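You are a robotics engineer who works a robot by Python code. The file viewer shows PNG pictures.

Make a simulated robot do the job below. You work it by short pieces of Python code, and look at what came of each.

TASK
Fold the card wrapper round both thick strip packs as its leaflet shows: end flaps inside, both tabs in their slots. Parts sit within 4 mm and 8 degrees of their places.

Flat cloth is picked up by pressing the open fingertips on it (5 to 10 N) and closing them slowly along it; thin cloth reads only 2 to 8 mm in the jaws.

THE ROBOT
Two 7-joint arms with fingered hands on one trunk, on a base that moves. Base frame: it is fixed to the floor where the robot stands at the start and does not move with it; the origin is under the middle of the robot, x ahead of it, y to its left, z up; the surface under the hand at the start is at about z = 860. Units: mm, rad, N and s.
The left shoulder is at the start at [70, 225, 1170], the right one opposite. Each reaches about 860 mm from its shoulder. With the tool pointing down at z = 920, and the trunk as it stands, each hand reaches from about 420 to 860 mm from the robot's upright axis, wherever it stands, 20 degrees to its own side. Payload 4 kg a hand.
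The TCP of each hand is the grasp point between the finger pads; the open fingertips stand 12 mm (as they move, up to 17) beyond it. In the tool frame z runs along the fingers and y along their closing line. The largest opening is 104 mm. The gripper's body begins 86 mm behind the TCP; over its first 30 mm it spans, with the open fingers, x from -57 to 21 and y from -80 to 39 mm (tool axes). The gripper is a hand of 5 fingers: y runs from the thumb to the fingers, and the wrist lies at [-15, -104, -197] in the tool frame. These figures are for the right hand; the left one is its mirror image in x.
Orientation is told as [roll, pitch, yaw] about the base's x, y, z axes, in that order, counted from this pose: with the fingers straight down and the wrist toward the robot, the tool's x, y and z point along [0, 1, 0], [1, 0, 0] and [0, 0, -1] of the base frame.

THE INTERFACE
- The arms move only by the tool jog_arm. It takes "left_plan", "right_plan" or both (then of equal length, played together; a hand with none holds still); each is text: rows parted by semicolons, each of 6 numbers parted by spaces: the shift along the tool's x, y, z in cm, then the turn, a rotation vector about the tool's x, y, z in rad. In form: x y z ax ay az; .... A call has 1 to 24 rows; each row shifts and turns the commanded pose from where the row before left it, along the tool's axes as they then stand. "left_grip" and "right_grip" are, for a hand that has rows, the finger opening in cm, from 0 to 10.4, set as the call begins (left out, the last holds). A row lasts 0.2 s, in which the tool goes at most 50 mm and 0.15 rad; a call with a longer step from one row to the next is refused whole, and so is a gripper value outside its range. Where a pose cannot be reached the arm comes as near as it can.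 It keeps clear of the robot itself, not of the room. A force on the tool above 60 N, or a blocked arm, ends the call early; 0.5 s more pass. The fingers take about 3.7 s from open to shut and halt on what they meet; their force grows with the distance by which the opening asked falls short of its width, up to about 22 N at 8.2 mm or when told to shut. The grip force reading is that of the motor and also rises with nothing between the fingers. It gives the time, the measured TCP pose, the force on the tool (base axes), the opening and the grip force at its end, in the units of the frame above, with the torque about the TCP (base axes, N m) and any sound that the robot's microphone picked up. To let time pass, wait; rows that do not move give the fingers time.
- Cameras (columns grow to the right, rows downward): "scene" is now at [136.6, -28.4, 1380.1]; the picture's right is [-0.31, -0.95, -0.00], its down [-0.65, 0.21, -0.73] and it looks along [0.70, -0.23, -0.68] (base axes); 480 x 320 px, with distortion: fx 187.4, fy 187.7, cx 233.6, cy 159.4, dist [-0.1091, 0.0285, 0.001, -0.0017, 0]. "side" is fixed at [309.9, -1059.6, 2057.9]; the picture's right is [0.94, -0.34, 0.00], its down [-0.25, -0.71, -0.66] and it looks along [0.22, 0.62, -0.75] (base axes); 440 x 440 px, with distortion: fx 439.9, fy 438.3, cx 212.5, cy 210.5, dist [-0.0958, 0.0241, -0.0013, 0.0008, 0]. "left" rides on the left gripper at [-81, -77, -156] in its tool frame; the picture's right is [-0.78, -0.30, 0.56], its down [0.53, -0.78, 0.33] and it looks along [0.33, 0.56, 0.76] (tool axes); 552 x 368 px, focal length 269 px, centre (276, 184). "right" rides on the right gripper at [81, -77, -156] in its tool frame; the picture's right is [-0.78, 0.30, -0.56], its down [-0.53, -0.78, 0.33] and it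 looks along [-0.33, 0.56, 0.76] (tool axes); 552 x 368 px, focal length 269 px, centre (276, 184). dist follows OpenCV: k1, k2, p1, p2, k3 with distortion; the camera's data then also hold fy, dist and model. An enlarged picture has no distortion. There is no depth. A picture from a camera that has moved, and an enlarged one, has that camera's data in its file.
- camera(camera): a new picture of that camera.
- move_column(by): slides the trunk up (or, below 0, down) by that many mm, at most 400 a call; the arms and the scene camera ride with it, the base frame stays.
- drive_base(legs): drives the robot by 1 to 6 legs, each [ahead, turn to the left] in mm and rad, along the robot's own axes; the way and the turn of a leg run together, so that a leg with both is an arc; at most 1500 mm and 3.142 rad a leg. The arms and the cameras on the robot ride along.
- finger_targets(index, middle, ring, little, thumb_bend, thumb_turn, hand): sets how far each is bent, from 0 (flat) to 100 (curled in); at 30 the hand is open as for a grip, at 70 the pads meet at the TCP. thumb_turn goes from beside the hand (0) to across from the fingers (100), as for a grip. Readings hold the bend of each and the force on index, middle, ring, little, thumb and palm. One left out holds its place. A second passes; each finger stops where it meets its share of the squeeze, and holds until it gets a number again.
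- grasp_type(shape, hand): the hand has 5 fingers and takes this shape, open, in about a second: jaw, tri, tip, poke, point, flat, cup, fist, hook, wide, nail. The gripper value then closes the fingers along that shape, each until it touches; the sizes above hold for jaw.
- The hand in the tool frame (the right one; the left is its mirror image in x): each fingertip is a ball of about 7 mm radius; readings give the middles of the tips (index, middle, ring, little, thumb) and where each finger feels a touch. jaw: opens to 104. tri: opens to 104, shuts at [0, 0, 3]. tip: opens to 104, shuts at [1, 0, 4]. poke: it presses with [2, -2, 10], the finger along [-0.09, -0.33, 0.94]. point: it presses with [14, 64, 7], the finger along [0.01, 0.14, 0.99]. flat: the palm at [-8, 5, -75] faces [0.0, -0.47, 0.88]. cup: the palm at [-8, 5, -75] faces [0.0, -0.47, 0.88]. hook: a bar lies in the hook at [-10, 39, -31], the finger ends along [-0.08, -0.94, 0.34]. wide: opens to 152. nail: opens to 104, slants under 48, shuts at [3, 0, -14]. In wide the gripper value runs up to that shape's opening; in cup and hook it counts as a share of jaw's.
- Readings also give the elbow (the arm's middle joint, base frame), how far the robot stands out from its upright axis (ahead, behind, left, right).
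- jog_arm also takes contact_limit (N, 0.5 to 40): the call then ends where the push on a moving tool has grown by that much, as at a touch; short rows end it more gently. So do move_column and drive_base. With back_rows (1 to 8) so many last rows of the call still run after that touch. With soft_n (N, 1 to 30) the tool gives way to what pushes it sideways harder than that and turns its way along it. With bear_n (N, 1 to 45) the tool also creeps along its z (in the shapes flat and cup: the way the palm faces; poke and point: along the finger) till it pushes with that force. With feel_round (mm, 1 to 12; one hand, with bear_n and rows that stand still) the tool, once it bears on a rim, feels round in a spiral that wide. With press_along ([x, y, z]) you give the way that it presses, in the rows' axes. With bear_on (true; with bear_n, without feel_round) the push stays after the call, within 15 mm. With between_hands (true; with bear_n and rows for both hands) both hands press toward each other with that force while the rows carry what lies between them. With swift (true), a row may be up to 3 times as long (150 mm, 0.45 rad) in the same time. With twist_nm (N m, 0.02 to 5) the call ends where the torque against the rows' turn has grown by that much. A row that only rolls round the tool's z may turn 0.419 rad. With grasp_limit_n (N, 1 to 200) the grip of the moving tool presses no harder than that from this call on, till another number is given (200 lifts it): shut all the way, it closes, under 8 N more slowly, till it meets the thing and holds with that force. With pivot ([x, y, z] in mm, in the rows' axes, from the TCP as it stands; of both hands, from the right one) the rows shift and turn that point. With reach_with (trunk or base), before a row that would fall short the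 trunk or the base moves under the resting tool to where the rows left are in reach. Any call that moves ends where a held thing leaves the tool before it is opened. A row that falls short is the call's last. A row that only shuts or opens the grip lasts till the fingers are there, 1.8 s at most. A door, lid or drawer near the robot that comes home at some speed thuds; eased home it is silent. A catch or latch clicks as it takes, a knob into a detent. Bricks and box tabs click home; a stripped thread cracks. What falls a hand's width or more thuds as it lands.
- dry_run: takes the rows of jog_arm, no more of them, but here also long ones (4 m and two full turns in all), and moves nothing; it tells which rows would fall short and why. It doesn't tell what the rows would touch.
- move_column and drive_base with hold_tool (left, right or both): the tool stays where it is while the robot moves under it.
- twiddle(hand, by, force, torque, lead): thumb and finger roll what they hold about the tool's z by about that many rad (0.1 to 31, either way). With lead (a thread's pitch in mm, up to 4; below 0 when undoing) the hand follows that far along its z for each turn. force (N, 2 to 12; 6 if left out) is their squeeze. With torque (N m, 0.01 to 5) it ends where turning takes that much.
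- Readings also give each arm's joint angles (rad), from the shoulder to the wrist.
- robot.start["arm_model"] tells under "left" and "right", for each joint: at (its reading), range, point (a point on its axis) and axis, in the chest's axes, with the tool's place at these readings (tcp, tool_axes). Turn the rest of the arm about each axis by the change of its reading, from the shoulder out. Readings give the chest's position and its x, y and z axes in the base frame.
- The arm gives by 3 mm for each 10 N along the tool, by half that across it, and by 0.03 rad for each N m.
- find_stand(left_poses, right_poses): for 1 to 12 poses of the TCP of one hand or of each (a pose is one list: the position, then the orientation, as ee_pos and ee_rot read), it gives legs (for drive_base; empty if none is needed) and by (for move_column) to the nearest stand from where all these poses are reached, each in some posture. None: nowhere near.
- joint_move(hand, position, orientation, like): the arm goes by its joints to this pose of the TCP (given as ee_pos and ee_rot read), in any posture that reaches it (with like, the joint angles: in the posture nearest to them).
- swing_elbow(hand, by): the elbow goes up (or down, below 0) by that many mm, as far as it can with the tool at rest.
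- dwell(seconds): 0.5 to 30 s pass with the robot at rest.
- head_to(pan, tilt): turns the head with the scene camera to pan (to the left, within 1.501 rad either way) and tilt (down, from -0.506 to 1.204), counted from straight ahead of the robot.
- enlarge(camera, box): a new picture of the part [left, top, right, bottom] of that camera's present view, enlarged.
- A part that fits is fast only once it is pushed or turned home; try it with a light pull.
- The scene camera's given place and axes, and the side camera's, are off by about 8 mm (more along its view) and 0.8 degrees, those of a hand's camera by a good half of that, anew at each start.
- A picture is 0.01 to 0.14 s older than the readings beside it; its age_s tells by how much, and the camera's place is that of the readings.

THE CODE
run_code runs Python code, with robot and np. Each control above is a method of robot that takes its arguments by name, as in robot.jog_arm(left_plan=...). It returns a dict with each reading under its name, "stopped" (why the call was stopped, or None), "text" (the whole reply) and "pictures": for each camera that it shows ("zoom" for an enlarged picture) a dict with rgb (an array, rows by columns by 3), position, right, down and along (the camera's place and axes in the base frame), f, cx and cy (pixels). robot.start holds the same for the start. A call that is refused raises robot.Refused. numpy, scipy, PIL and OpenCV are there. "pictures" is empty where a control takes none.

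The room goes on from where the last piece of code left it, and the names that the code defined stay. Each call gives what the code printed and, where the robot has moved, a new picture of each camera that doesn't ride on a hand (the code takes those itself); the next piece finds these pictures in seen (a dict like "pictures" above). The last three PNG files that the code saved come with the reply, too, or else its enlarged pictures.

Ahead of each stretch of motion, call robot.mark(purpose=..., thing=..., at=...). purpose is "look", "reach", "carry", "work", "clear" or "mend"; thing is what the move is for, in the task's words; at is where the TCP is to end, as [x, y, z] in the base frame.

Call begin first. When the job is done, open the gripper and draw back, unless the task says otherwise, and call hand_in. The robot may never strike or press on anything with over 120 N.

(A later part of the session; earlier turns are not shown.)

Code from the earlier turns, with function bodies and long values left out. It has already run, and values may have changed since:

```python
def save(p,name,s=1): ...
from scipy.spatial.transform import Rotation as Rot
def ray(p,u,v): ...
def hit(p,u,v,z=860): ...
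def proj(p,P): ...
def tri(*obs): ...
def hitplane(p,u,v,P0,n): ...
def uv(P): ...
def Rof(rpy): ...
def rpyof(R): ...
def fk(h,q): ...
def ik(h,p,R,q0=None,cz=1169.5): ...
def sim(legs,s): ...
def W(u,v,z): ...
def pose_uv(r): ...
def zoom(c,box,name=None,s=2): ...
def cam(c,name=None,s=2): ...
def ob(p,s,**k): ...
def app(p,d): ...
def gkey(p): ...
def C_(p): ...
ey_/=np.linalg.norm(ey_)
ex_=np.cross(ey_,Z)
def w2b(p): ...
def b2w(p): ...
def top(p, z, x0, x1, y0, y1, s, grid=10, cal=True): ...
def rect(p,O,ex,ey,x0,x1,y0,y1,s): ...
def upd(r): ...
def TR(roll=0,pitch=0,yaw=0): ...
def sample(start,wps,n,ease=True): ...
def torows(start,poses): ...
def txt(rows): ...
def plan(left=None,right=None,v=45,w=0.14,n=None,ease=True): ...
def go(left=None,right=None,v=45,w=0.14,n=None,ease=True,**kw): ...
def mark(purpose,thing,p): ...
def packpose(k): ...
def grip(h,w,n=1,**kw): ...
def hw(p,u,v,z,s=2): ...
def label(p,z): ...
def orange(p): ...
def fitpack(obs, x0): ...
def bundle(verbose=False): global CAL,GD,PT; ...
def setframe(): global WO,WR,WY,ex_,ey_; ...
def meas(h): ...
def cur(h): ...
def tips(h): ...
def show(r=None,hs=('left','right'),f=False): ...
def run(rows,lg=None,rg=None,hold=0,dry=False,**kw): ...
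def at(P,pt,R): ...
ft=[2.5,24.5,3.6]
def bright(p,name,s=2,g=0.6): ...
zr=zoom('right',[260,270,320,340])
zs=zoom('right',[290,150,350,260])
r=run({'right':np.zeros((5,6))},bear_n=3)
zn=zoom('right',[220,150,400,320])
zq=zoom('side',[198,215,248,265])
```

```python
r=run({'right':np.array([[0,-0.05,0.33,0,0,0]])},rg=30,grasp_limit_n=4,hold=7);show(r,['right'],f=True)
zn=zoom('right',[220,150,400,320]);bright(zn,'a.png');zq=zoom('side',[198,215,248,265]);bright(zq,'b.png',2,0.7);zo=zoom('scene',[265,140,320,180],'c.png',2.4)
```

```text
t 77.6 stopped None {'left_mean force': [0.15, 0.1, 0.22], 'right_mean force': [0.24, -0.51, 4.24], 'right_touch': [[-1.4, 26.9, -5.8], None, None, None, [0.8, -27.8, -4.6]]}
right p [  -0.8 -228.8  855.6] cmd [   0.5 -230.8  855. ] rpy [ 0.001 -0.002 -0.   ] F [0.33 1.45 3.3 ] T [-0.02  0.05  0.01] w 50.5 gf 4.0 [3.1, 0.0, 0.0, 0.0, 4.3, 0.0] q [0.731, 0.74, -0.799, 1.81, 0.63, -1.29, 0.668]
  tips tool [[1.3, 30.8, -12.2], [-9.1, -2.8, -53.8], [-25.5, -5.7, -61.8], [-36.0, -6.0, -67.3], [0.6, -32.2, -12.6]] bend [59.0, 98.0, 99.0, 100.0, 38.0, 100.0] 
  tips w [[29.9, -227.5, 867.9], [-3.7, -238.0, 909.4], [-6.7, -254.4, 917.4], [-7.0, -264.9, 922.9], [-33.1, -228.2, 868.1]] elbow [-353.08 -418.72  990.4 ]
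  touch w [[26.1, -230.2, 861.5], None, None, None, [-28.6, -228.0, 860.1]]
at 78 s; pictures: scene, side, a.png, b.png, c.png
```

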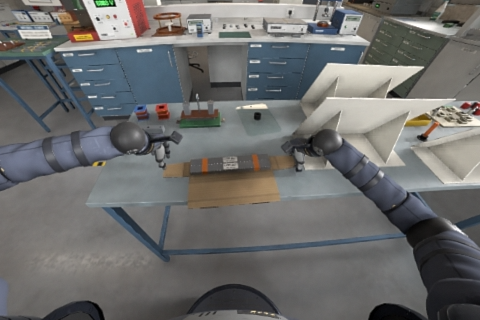

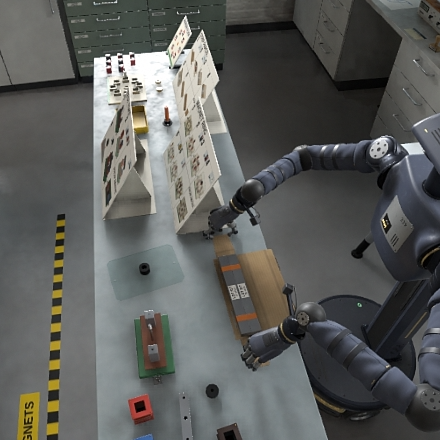

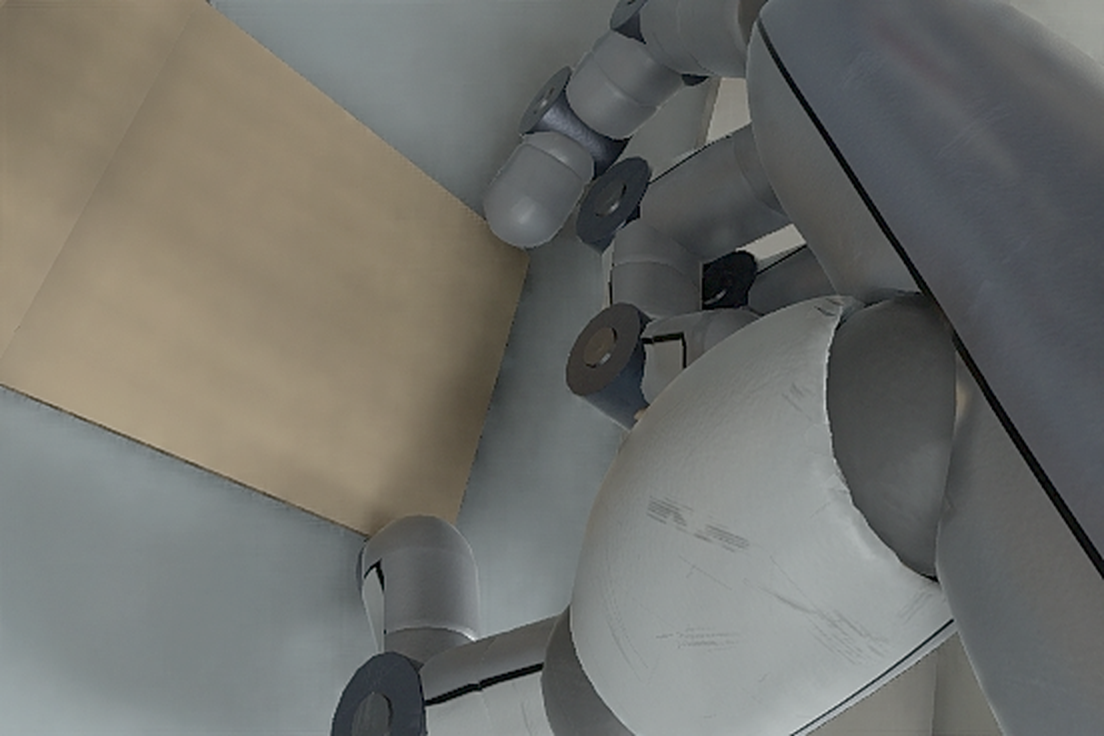

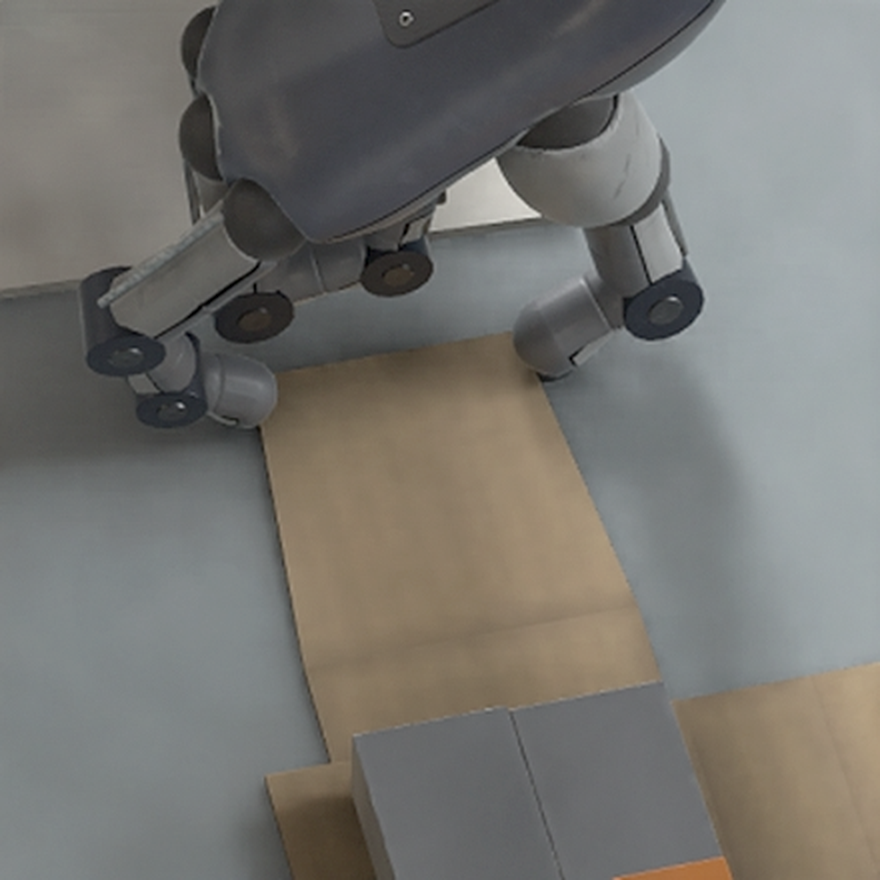

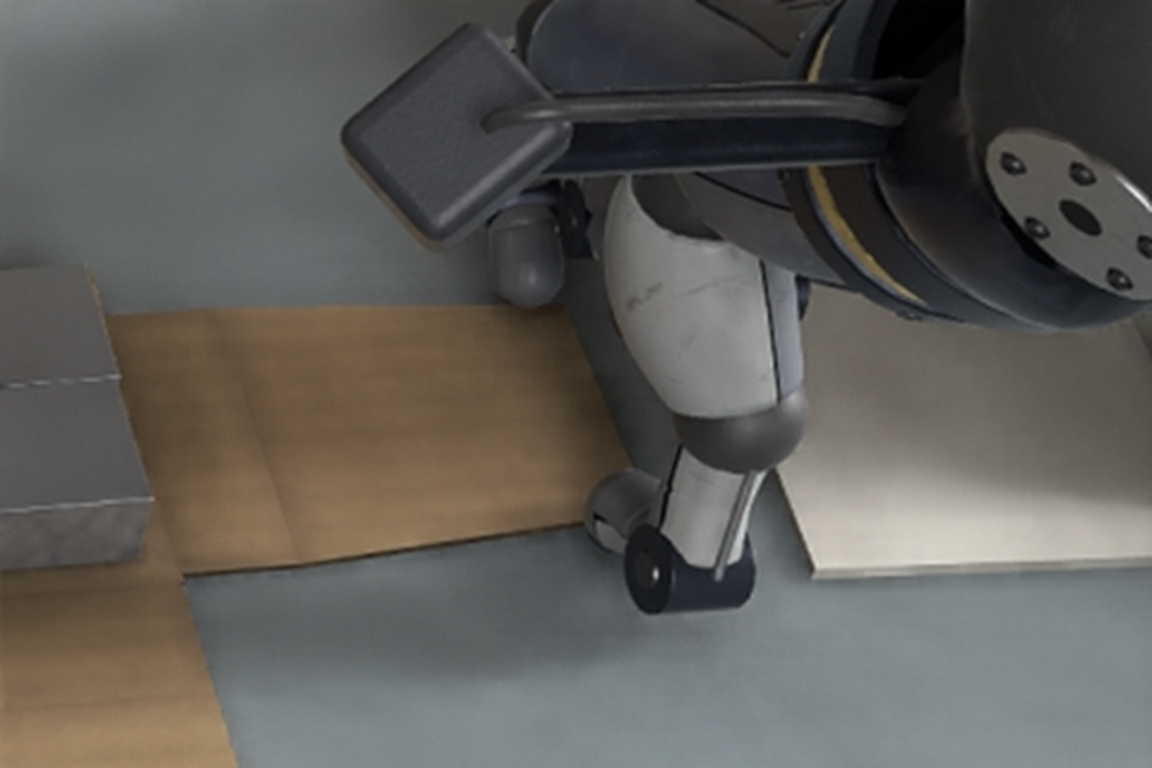

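```python
def about(pose,C,ang):
    M=Rot.from_rotvec([ang,0,0]).as_matrix();C=np.array(C,float);return (C+M@(pose[0]-C),M@pose[1])
g0=(np.array([-0.2,-229.6,856.0]),cur('right')[1]);HR=[0,-146,861]
mark('work','right end flap: fold it up',about(g0,HR,-0.9)[0])
ps=[about(g0,HR,-t) for t in (0.03,0.08,0.15,0.24,0.33,0.40)]
run({'right':torows(cur('right'),[about(g0,HR,-t) for t in np.linspace(.1,1.1,11)])},dry=True)
r=run({'right':torows(cur('right'),ps)});show(r,['right'],f=True)
zn=zoom('right',[120,80,480,340]);bright(zn,'a.png');zq=zoom('side',[195,205,265,275]);bright(zq,'b.png',2,0.7);zo=zoom('scene',[250,130,320,180],'c.png',2.4)
```

```text
every row is in reach
right fingertips at the last pose, as now bent (base frame): [[627.0, -263.0, 937.0], [657.0, -300.0, 965.0], [659.0, -300.0, 983.0], [660.0, -300.0, 995.0], [689.0, -272.0, 938.0]]
t 79.2 stopped None {'right_touch': [[-3.8, 28.9, -5.9], None, None, None, [-2.1, -26.4, -4.3]]}
right p [  -1.2 -226.   887.5] cmd [  -0.5 -225.3  888.5] rpy [-0.4    0.004 -0.002] F [ 0.29 -1.58  0.8 ] T [-0.03 -0.02 -0.02] w 50.4 gf 4.6 [1.8, 0.0, 0.0, 0.0, 2.2, 0.1] q [0.895, 0.613, -0.99, 1.848, 0.351, -1.639, 0.635]
  tips tool [[1.3, 30.8, -12.2], [-8.4, -3.6, -55.2], [-25.0, -6.0, -63.2], [-37.8, -6.4, -67.9], [-0.1, -31.8, -13.0]] bend [59.0, 98.0, 100.0, 100.0, 39.0, 100.0] 
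  tips w [[29.7, -220.1, 898.1], [-4.5, -212.3, 941.6], [-6.9, -224.4, 955.5], [-7.3, -234.4, 964.8], [-32.9, -221.0, 899.6]] elbow [-304.4  -387.74 1004.3 ]
  touch w [[27.8, -227.3, 894.3], None, None, None, [-27.6, -226.2, 892.4]]
at 79 s; pictures: scene, side, a.png, b.png, c.png
```

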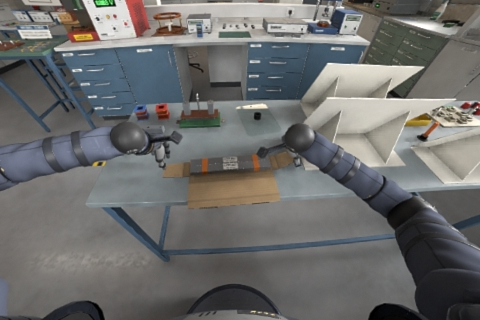

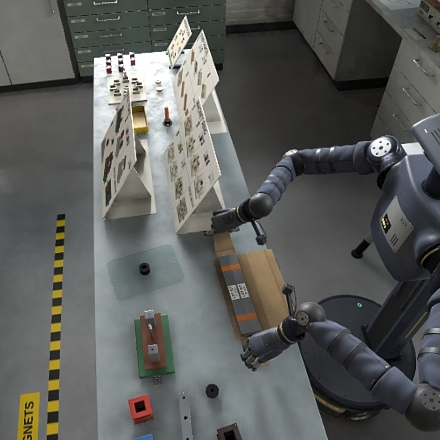

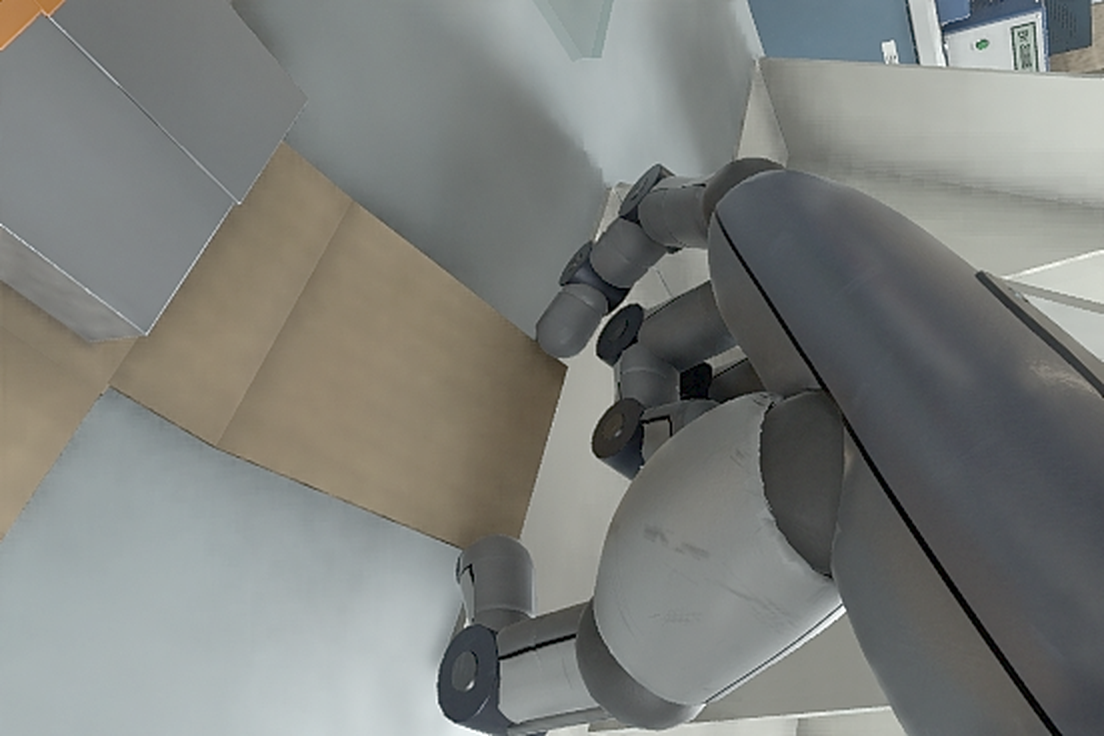

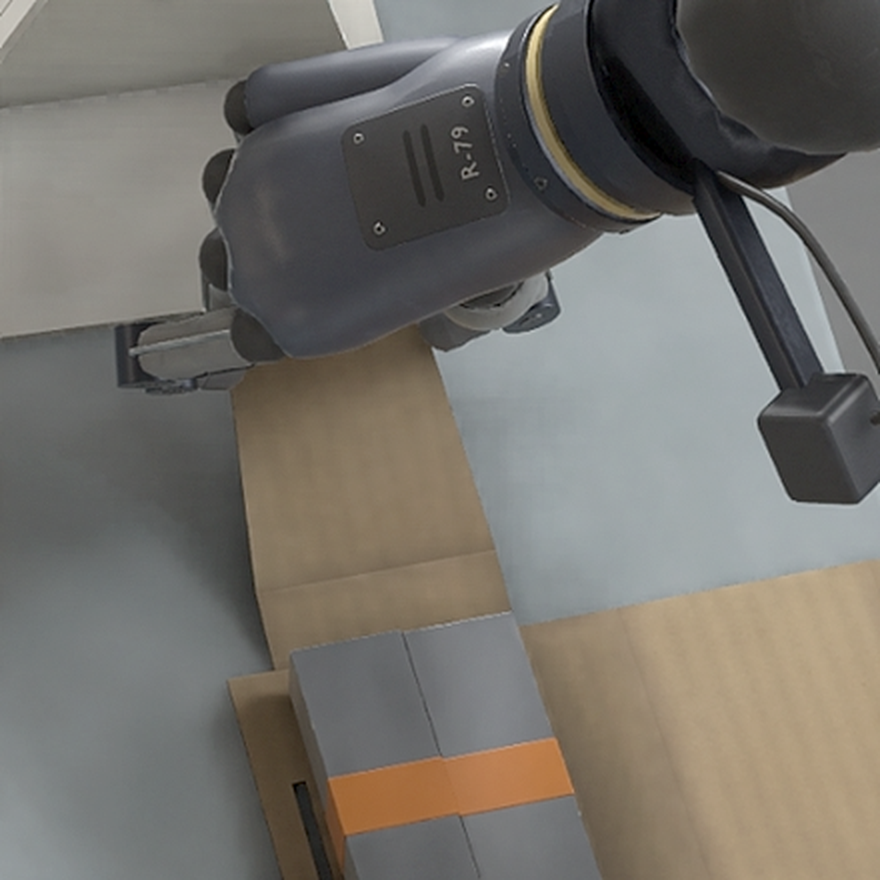

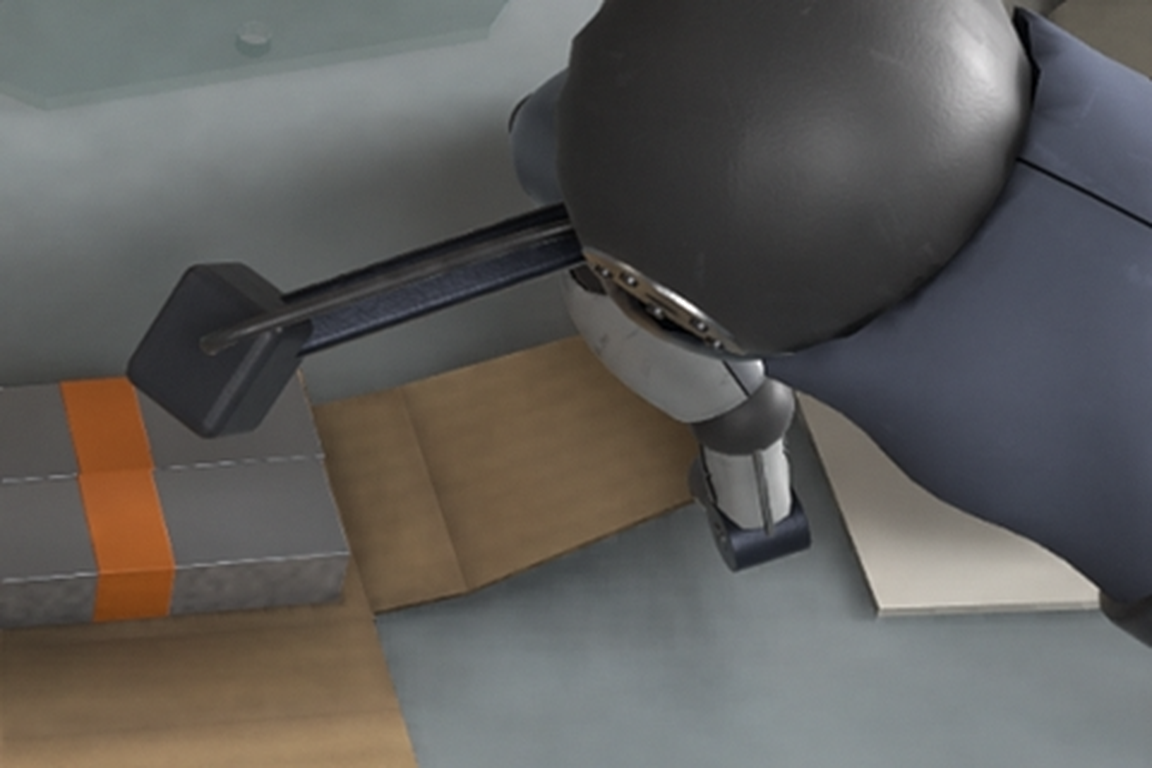

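```python
def hx(p,u,v,X,s=2): return b2w(hitplane(C_(p),(u+.5)/s,(v+.5)/s,w2b([X,0,0]),ex_))
def hy(p,u,v,Y,s=2): return b2w(hitplane(C_(p),(u+.5)/s,(v+.5)/s,w2b([0,Y,0]),ey_))
print(hx(zn,110,387,-33),hx(zn,218,446,-33),hx(zn,567,366,27),hx(zo,375,613,-33,2.4),hx(zo,470,593,-33,2.4))
ps=[about(g0,HR,-t) for t in (0.47,0.58,0.70,0.82,0.93,1.0)]
r=run({'right':torows(cur('right'),ps)},hold=0);show(r,['right'],f=True)
zn=cam('right');bright(zn,'a.png');zq=zoom('side',[195,205,285,295]);bright(zq,'b.png',2,0.7);zo=zoom('scene',[235,125,320,185],'c.png',2.4)
```

```text
[ -33.   -145.85  861.72] [ -33.   -166.31  868.76] [  27.   -230.68  894.16] [ -33.   -146.37  861.18] [ -33.   -168.21  866.  ]
t 80.4 stopped stopped in row 5 (right hand): the held thing left the tool; the commanded pose is now the measured one {'stopped in row 5 (right hand)': 'the held thing left the tool; the commanded pose is now the measured one'}
right p [  -0.6 -207.3  919.1] cmd [  -0.6 -207.3  919.1] rpy [-0.825  0.003 -0.002] F [-0.05  0.4   0.  ] T [-0.02  0.04  0.  ] w 39.9 gf 0.1 [0.1, 0.0, 0.1, 0.1, 0.0, 0.0] q [1.037, 0.436, -1.234, 1.773, 0.093, -1.922, 0.525]
  tips tool [[2.2, 26.0, -14.1], [-9.3, -4.2, -48.7], [-25.2, -7.1, -56.7], [-35.6, -7.6, -63.2], [0.6, -29.7, -13.8]] bend [66.0, 94.0, 96.0, 97.0, 40.0, 100.0] 
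  tips w [[25.5, -195.5, 927.0], [-4.6, -177.8, 959.0], [-7.4, -182.7, 976.1], [-7.9, -185.0, 988.2], [-30.2, -196.7, 928.1]] elbow [-258.53 -337.97 1018.1 ]
at 81 s; pictures: scene, side, a.png, b.png, c.png
```

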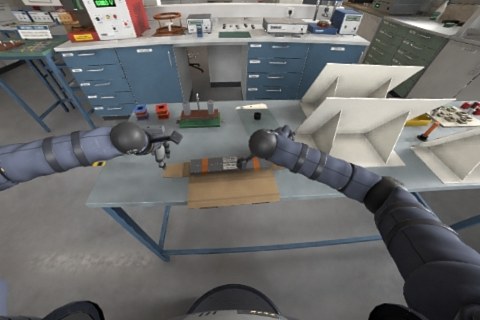

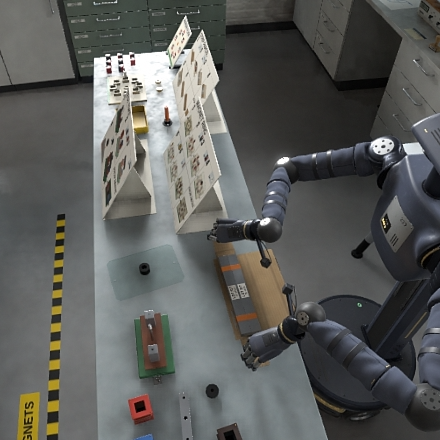

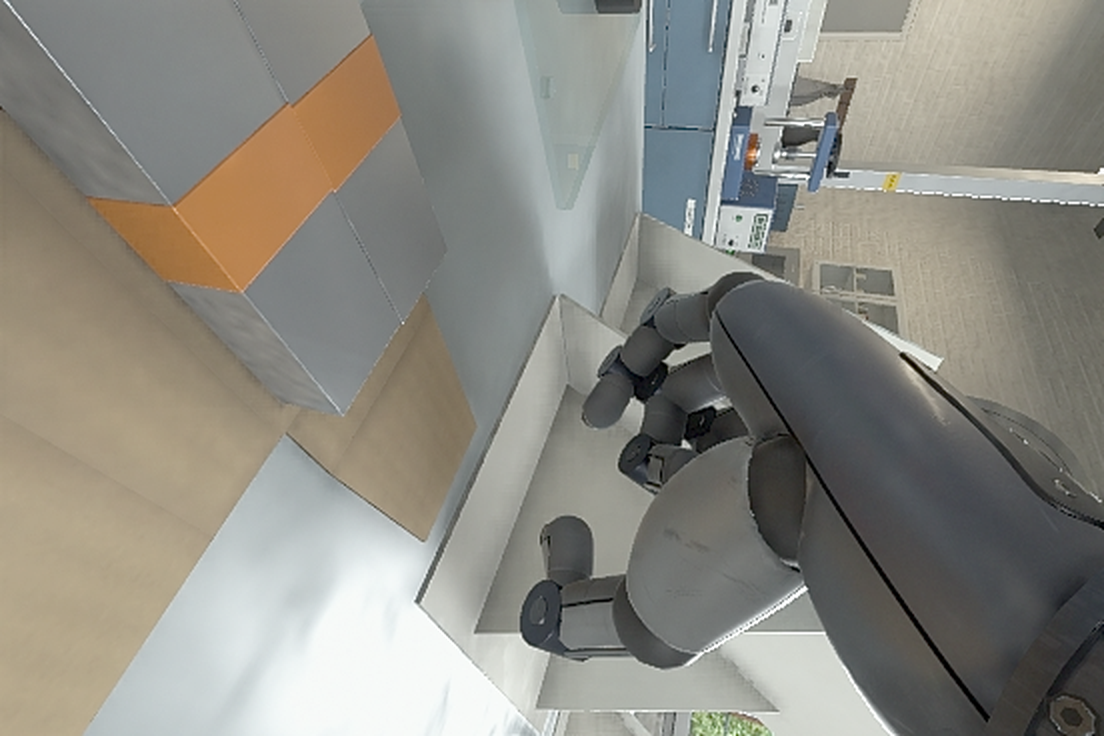

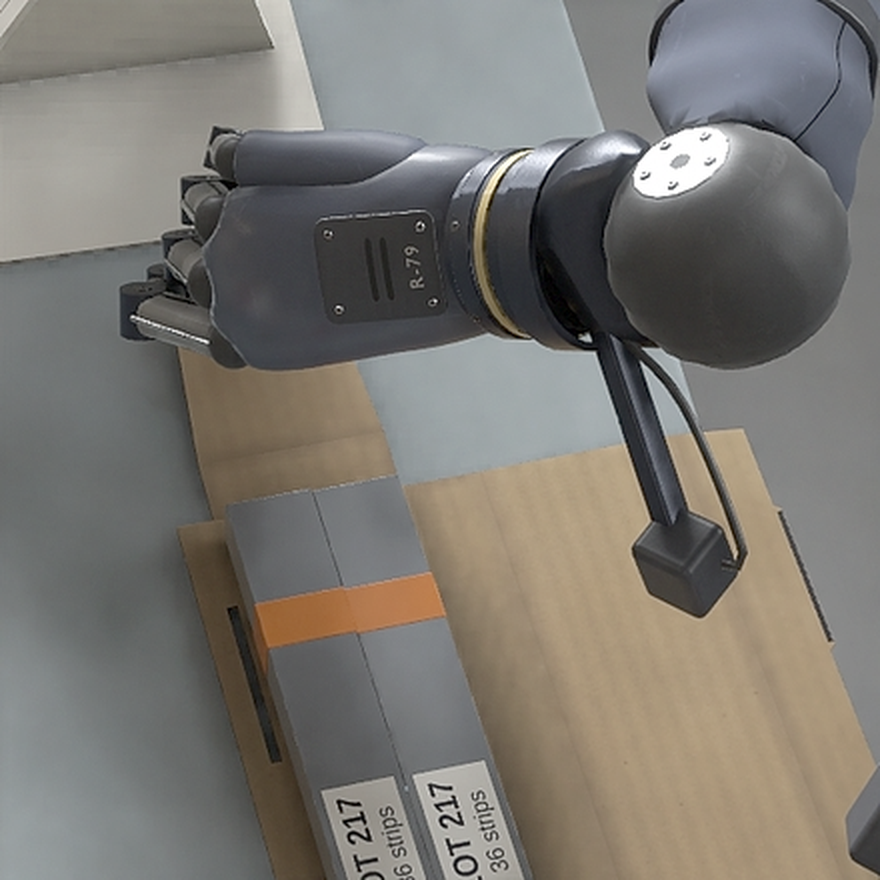

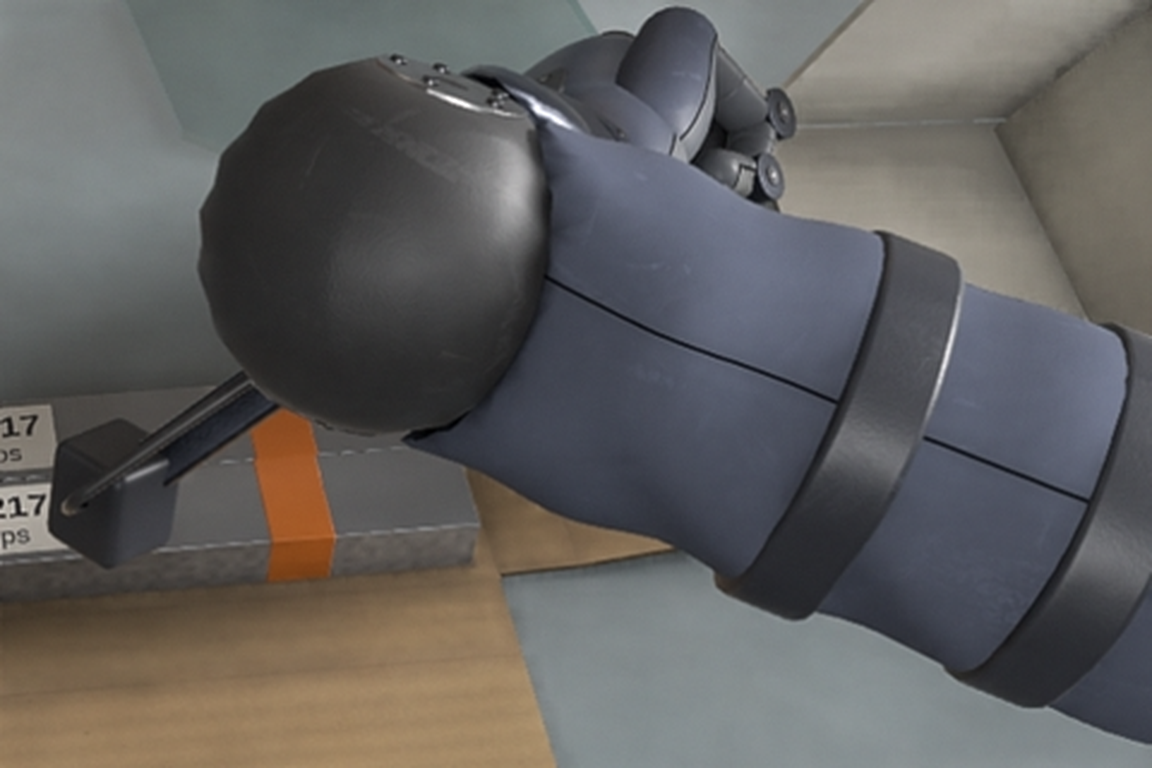

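```python
print(hx(zn,288,434,-33),hx(zn,331,477,-33),hx(zn,424,541,-27),hx(zn,476,427,27))
zz=zoom('right',[130,190,250,280]);bright(zz,'a.png',2,0.7)
print(r['text'])
```

```text
[ -33.   -146.18  863.65] [ -33.   -170.23  863.52] [ -27.   -235.44  867.42] [  27.   -239.43  865.89]
t: 80.4
left_ee_pos: [604.2, -663.1, 909.9]
left_ee_rot: [-0.001, 0.003, 3.022]
left_wrist_force: [-0.5, -0.3, 0.9]
left_ft_torque: [-0.01, -0.02, -0.01]
left_grip_width: 32.1
left_grasp_force: 0.1
left_shape: jaw
left_bend: [57.0, 57.0, 56.0, 57.0, 57.0, 100.0]
left_finger forces: [0.0, 0.0, 0.0, 0.0, 0.1, 0.1]
left_fingertips: [[-6.5, 23.6, 3.1], [11.3, 24.0, 3.8], [28.4, 24.2, 0.9], [41.6, 27.5, -11.8], [0.4, -24.8, 2.9]]
left_joint angles: [1.503, 1.021, -1.691, 2.051, -2.311, 1.21, -1.831]
left_elbow: [815.8, -976.9, 1154.6]
right_ee_pos: [660.8, -237.1, 919.1]
right_ee_rot: [-0.825, 0.003, 3.017]
right_wrist_force: [0.0, -0.4, 0.0]
right_ft_torque: [0.02, -0.04, 0.0]
right_grip_width: 39.9
right_grasp_force: 0.1
right_shape: nail
right_bend: [66.0, 94.0, 96.0, 97.0, 40.0, 100.0]
right_finger forces: [0.1, 0.0, 0.1, 0.1, 0.0, 0.0]
right_fingertips: [[2.2, 26.0, -14.1], [-9.3, -4.2, -48.7], [-25.2, -7.1, -56.7], [-35.6, -7.6, -63.2], [0.6, -29.7, -13.8]]
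right_joint angles: [1.037, 0.436, -1.234, 1.773, 0.093, -1.922, 0.525]
right_elbow: [932.8, -138.9, 1018.1]
right joints allow a turn about the tool's z of: [1.396, -2.618]
trunk travel left (down, up): [-665.0, 275.0]
robot x, y, heading: [1181.1, -555.1, 2.909]
stands out: [642.0, 270.0, 565.0, 416.0]
chest position: [1181.7, -553.4, 1170.1]
chest axes: [[-0.9735, 0.2287, -0.0003], [-0.2287, -0.9735, -0.0006], [-0.0004, -0.0005, 1.0]]
head pan, tilt: [0.0, 0.85]
stopped in row 5 (right hand): the held thing left the tool; the commanded pose is now the measured one
at 81 s; pictures: a.png
```

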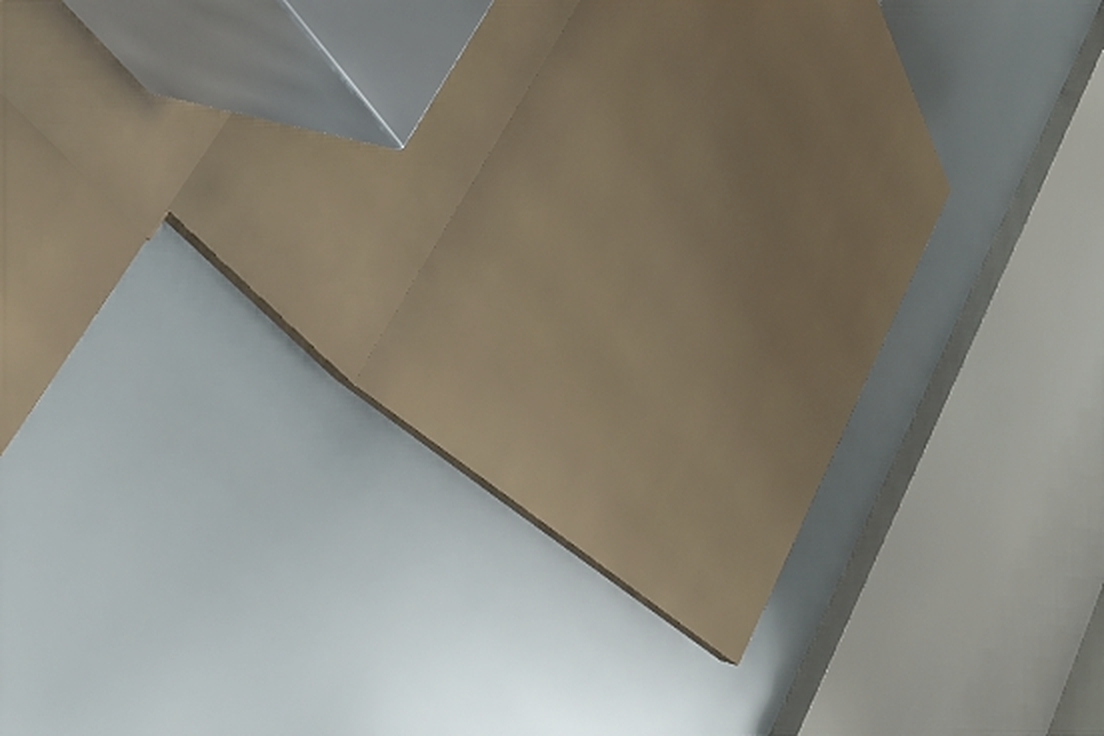

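```python
mark('mend','right end flap that slipped: pinch it again',[0,-228,855])
r=go(right=[([0.2,-224,890],TR(-0.3)),([0.4,-227.5,862],TR())],rg=56,v=20,w=0.14);show(r,['right'])
r=run({'right':np.zeros((5,6))},bear_n=3);show(r,['right'],f=True)
zq=zoom('side',[198,215,248,265]);bright(zq,'b.png',2,0.7)
t=r.get('right_touch')
if t and t[0] and t[4] and abs(meas('right')[0][0])<3:
    dz=(meas('right')[0][2]-855.0)/10;dx=-meas('right')[0][0]/10
    r=run({'right':np.array([[0,dx/2,dz*0.6,0,0,0],[0,dx/2,dz*0.4,0,0,0]])},rg=30,grasp_limit_n=10,hold=6);show(r,['right'],f=True)
zn=zoom('right',[220,150,400,320]);bright(zn,'a.png');zq=zoom('side',[198,215,248,265]);bright(zq,'c.png',2,0.7)
```

```text
t 82.7 stopped None {}
right p [   1.2 -228.8  860.8] cmd [   0.6 -227.9  861.6] rpy [ 0.    -0.001  0.002] F [-0.61  0.83 -0.2 ] T [0.02 0.   0.04] w 55.6 gf 0.1 [0.0, 0.0, 0.1, 0.1, 0.1, 0.0] q [0.723, 0.716, -0.766, 1.81, 0.616, -1.318, 0.649]
t 83.9 stopped None {'left_mean force': [0.01, 0.11, -0.05], 'right_mean force': [0.1, -0.19, 1.96], 'right_touch': [None, None, None, None, [-2.7, -32.7, -0.3]]}
right p [  -0.1 -229.4  860.2] cmd [  -0.1 -229.4  860.2] rpy [-0.001  0.001  0.002] F [-0.4  -0.05  1.4 ] T [-0.   0.1  0. ] w 55.6 gf 0.0 [0.2, 0.1, 0.1, 0.0, 2.6, 0.0] q [0.721, 0.717, -0.766, 1.812, 0.614, -1.318, 0.648]
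  tips tool [[0.2, 35.0, -8.4], [-9.4, -3.0, -47.2], [-25.5, -6.3, -55.9], [-36.0, -8.3, -62.7], [0.4, -36.2, -9.4]] bend [53.0, 93.0, 95.0, 96.0, 38.0, 100.0] 
  tips w [[35.0, -229.1, 868.6], [-3.0, -238.8, 907.4], [-6.3, -254.9, 916.1], [-8.2, -265.4, 922.9], [-36.2, -229.1, 869.6]] elbow [-352.03 -412.54  985.6 ]
  touch w [None, None, None, None, [-32.7, -232.2, 860.5]]
at 84 s; pictures: scene, side, b.png, a.png, c.png
```

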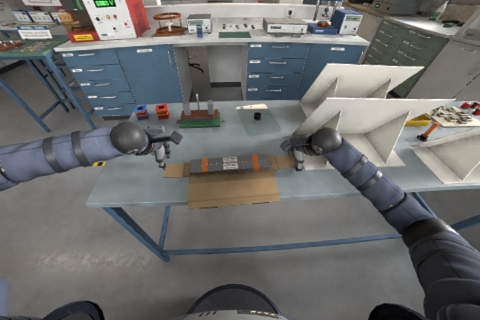

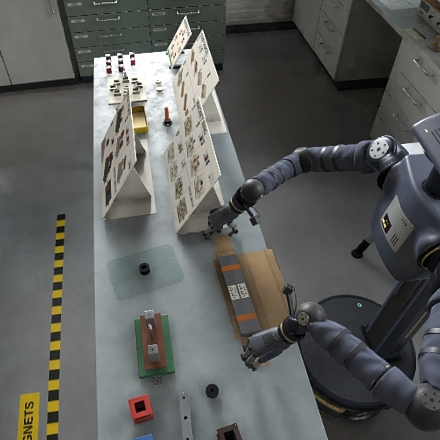

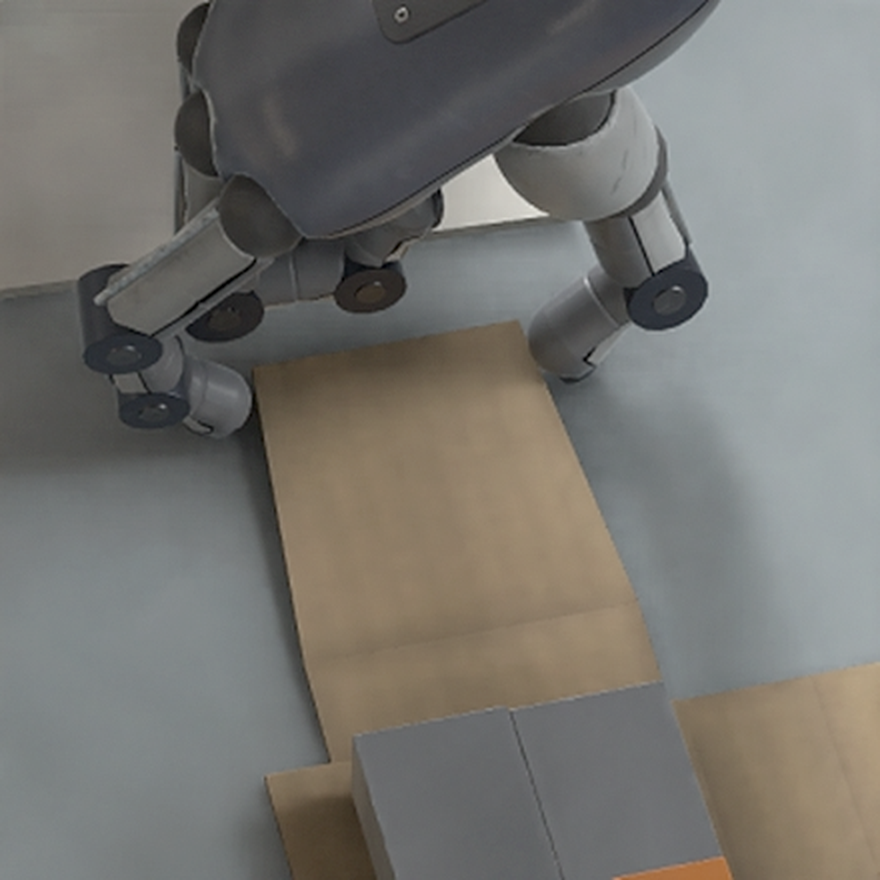

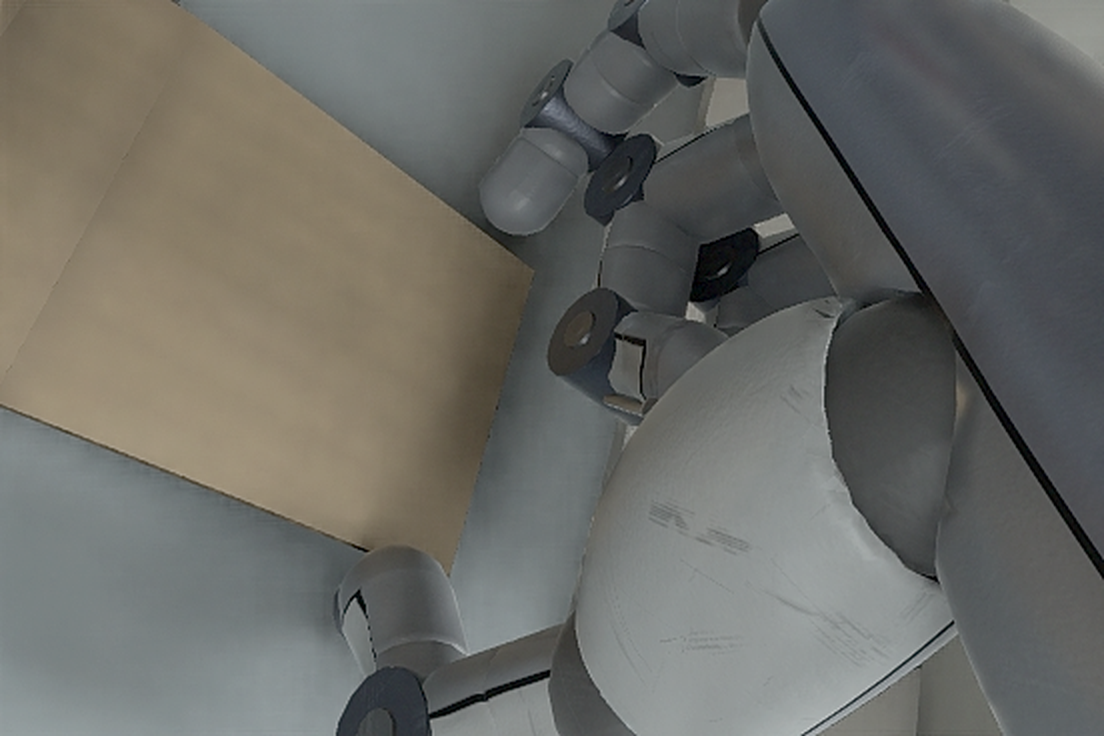

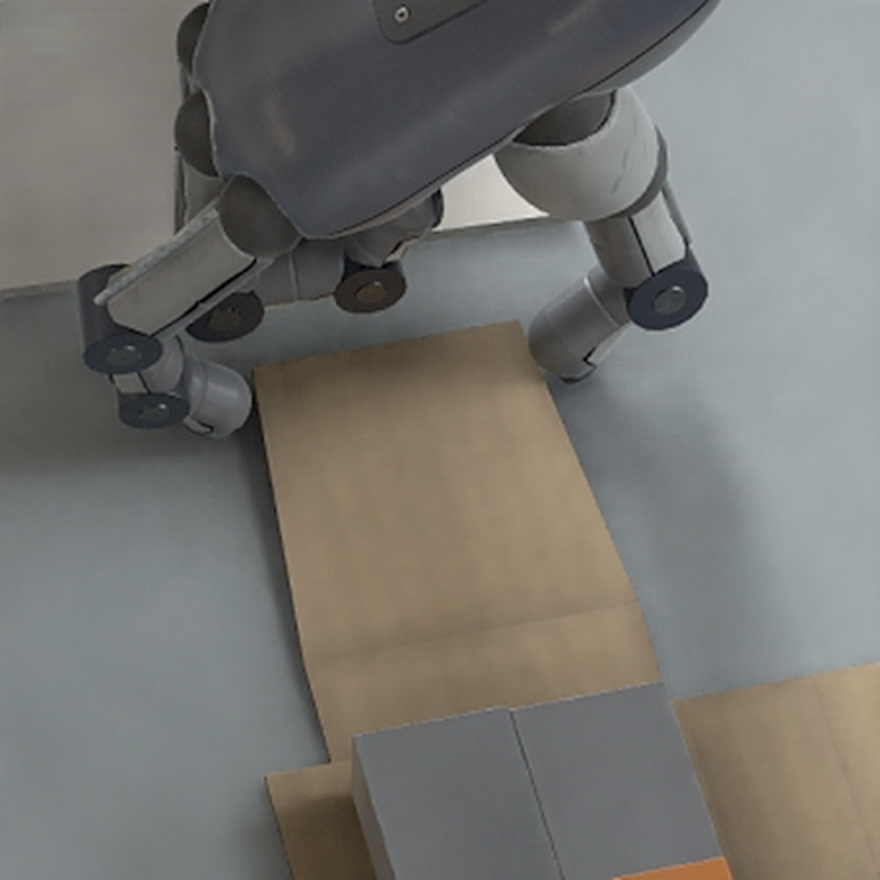

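```python
r=run({'right':np.array([[0,0,0.2,0,0,0],[0,0,0.15,0,0,0]])},rg=30,grasp_limit_n=11,hold=4);show(r,['right'],f=True)
zn=zoom('right',[220,150,400,320]);bright(zn,'a.png');zq=zoom('side',[198,215,248,265]);bright(zq,'c.png',2,0.7)
```

```text
t 85.6 stopped None {'left_mean force': [0.0, 0.3, 0.11], 'right_mean force': [1.7, -0.37, 3.05], 'right_touch': [[-2.7, 27.2, -5.1], None, None, None, [2.7, -28.8, -4.5]]}
right p [   1.7 -227.6  856.8] cmd [  -0.1 -229.4  856.7] rpy [-0.001  0.001  0.002] F [-1.56 -0.39  3.2 ] T [0.01 0.11 0.  ] w 51.8 gf 11.1 [6.9, 0.1, 0.0, 0.0, 10.0, 0.0] q [0.716, 0.716, -0.768, 1.805, 0.613, -1.309, 0.646]
  tips tool [[1.4, 29.3, -12.4], [-9.1, -3.1, -57.6], [-24.9, -6.3, -64.2], [-37.1, -6.8, -68.6], [1.8, -33.2, -12.5]] bend [60.0, 100.0, 100.0, 100.0, 38.0, 100.0] 
  tips w [[31.0, -226.1, 869.2], [-1.3, -236.6, 914.4], [-4.5, -252.4, 921.0], [-4.9, -264.6, 925.4], [-31.5, -225.8, 869.3]] elbow [-350.94 -414.02  985.8 ]
  touch w [[28.9, -230.2, 861.9], None, None, None, [-27.1, -224.9, 861.3]]
at 86 s; pictures: scene, side, a.png, c.png
```

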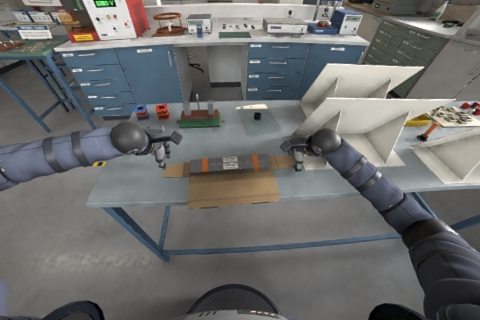

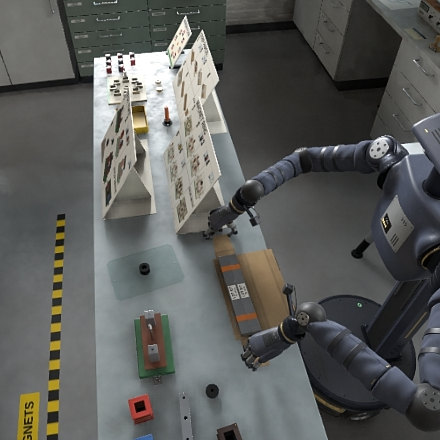

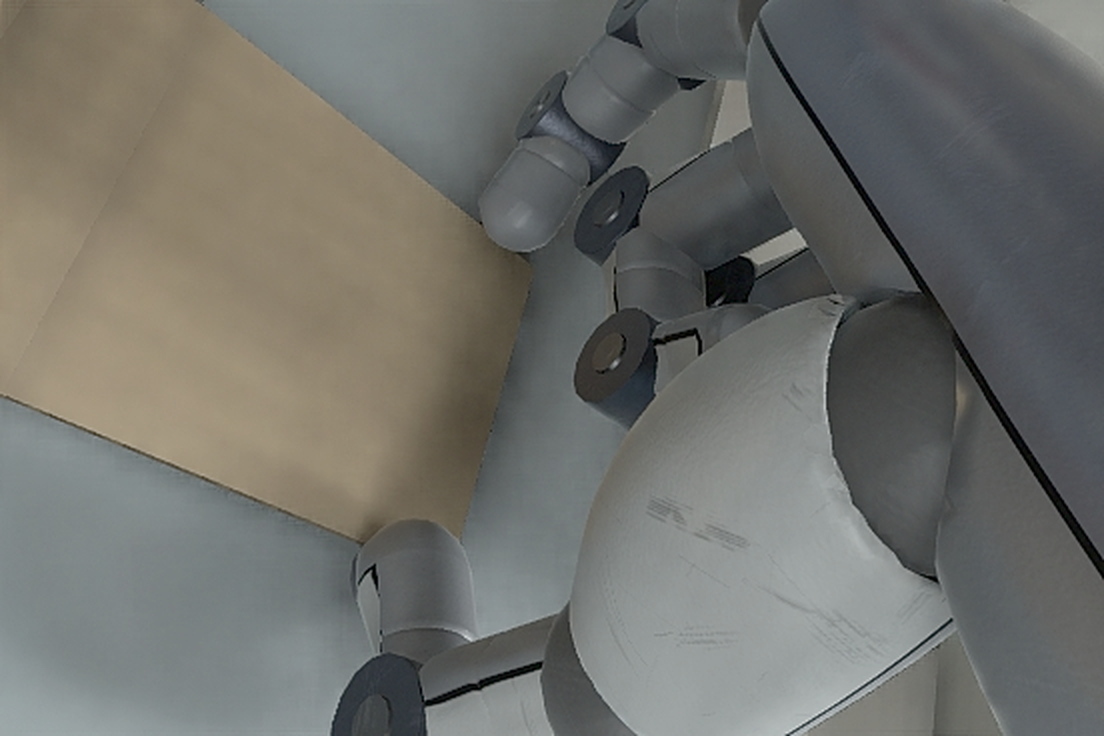

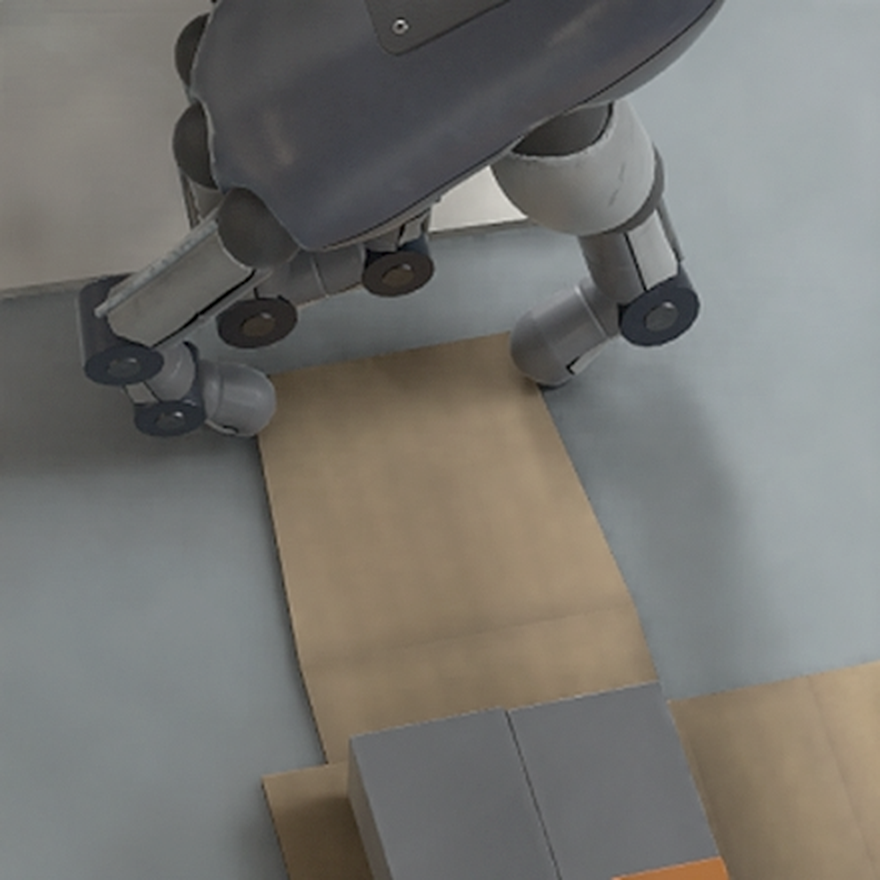

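```python
def flap_pose(sg,al,th,d,X=1.0,zoff=-4.5,roll=None):
    # sg=-1 right, +1 left; al wall angle, th flap angle from flat
    P=np.array([X,sg*(146+22.5*np.cos(al)+d*np.cos(th)),861+22.5*np.sin(al)+d*np.sin(th)])
    return at(P,[0,0,zoff],TR(sg*(th if roll is None else roll)))
mark('work','right end flap: fold it up',flap_pose(-1,0.5,0.95,59.5)[0])
ps=[flap_pose(-1,0.5*t,t,59.5) for t in (0.03,0.07,0.12,0.18,0.24,0.30,0.36,0.42,0.48,0.54,0.6)]
r=run({'right':torows(cur('right'),ps)},hold=3);show(r,['right'],f=True)
zn=zoom('right',[90,100,420,320]);bright(zn,'a.png');zo=zoom('scene',[250,130,320,180],'c.png',2.4)
```

```text
t 88.5 stopped None {'left_mean force': [0.49, 0.34, -0.02], 'right_mean force': [1.71, 2.28, 1.06], 'right_touch': [[-1.7, 26.8, -4.4], None, None, None, [2.8, -29.7, -3.4]]}
right p [   2.4 -220.   895.6] cmd [   1.  -219.1  897.5] rpy [-0.6   -0.006 -0.003] F [-0.85 -2.12  0.2 ] T [-0.01  0.06  0.02] w 52.3 gf 11.1 [7.0, 0.0, 0.1, 0.0, 8.4, 0.0] q [0.934, 0.522, -1.079, 1.813, 0.185, -1.768, 0.576]
  tips tool [[1.4, 30.0, -10.7], [-9.1, -1.5, -59.5], [-24.9, -3.1, -65.7], [-37.4, -5.6, -69.5], [0.7, -31.6, -10.5]] bend [60.0, 100.0, 100.0, 100.0, 38.0, 100.0] 
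  tips w [[32.4, -212.9, 903.8], [0.7, -193.9, 949.8], [-1.0, -203.5, 963.9], [-3.6, -211.6, 974.0], [-29.2, -213.4, 903.7]] elbow [-285.13 -363.41  999.3 ]
  touch w [[29.2, -219.0, 900.4], None, None, None, [-27.3, -215.7, 896.6]]
at 89 s; pictures: scene, side, a.png, c.png
```

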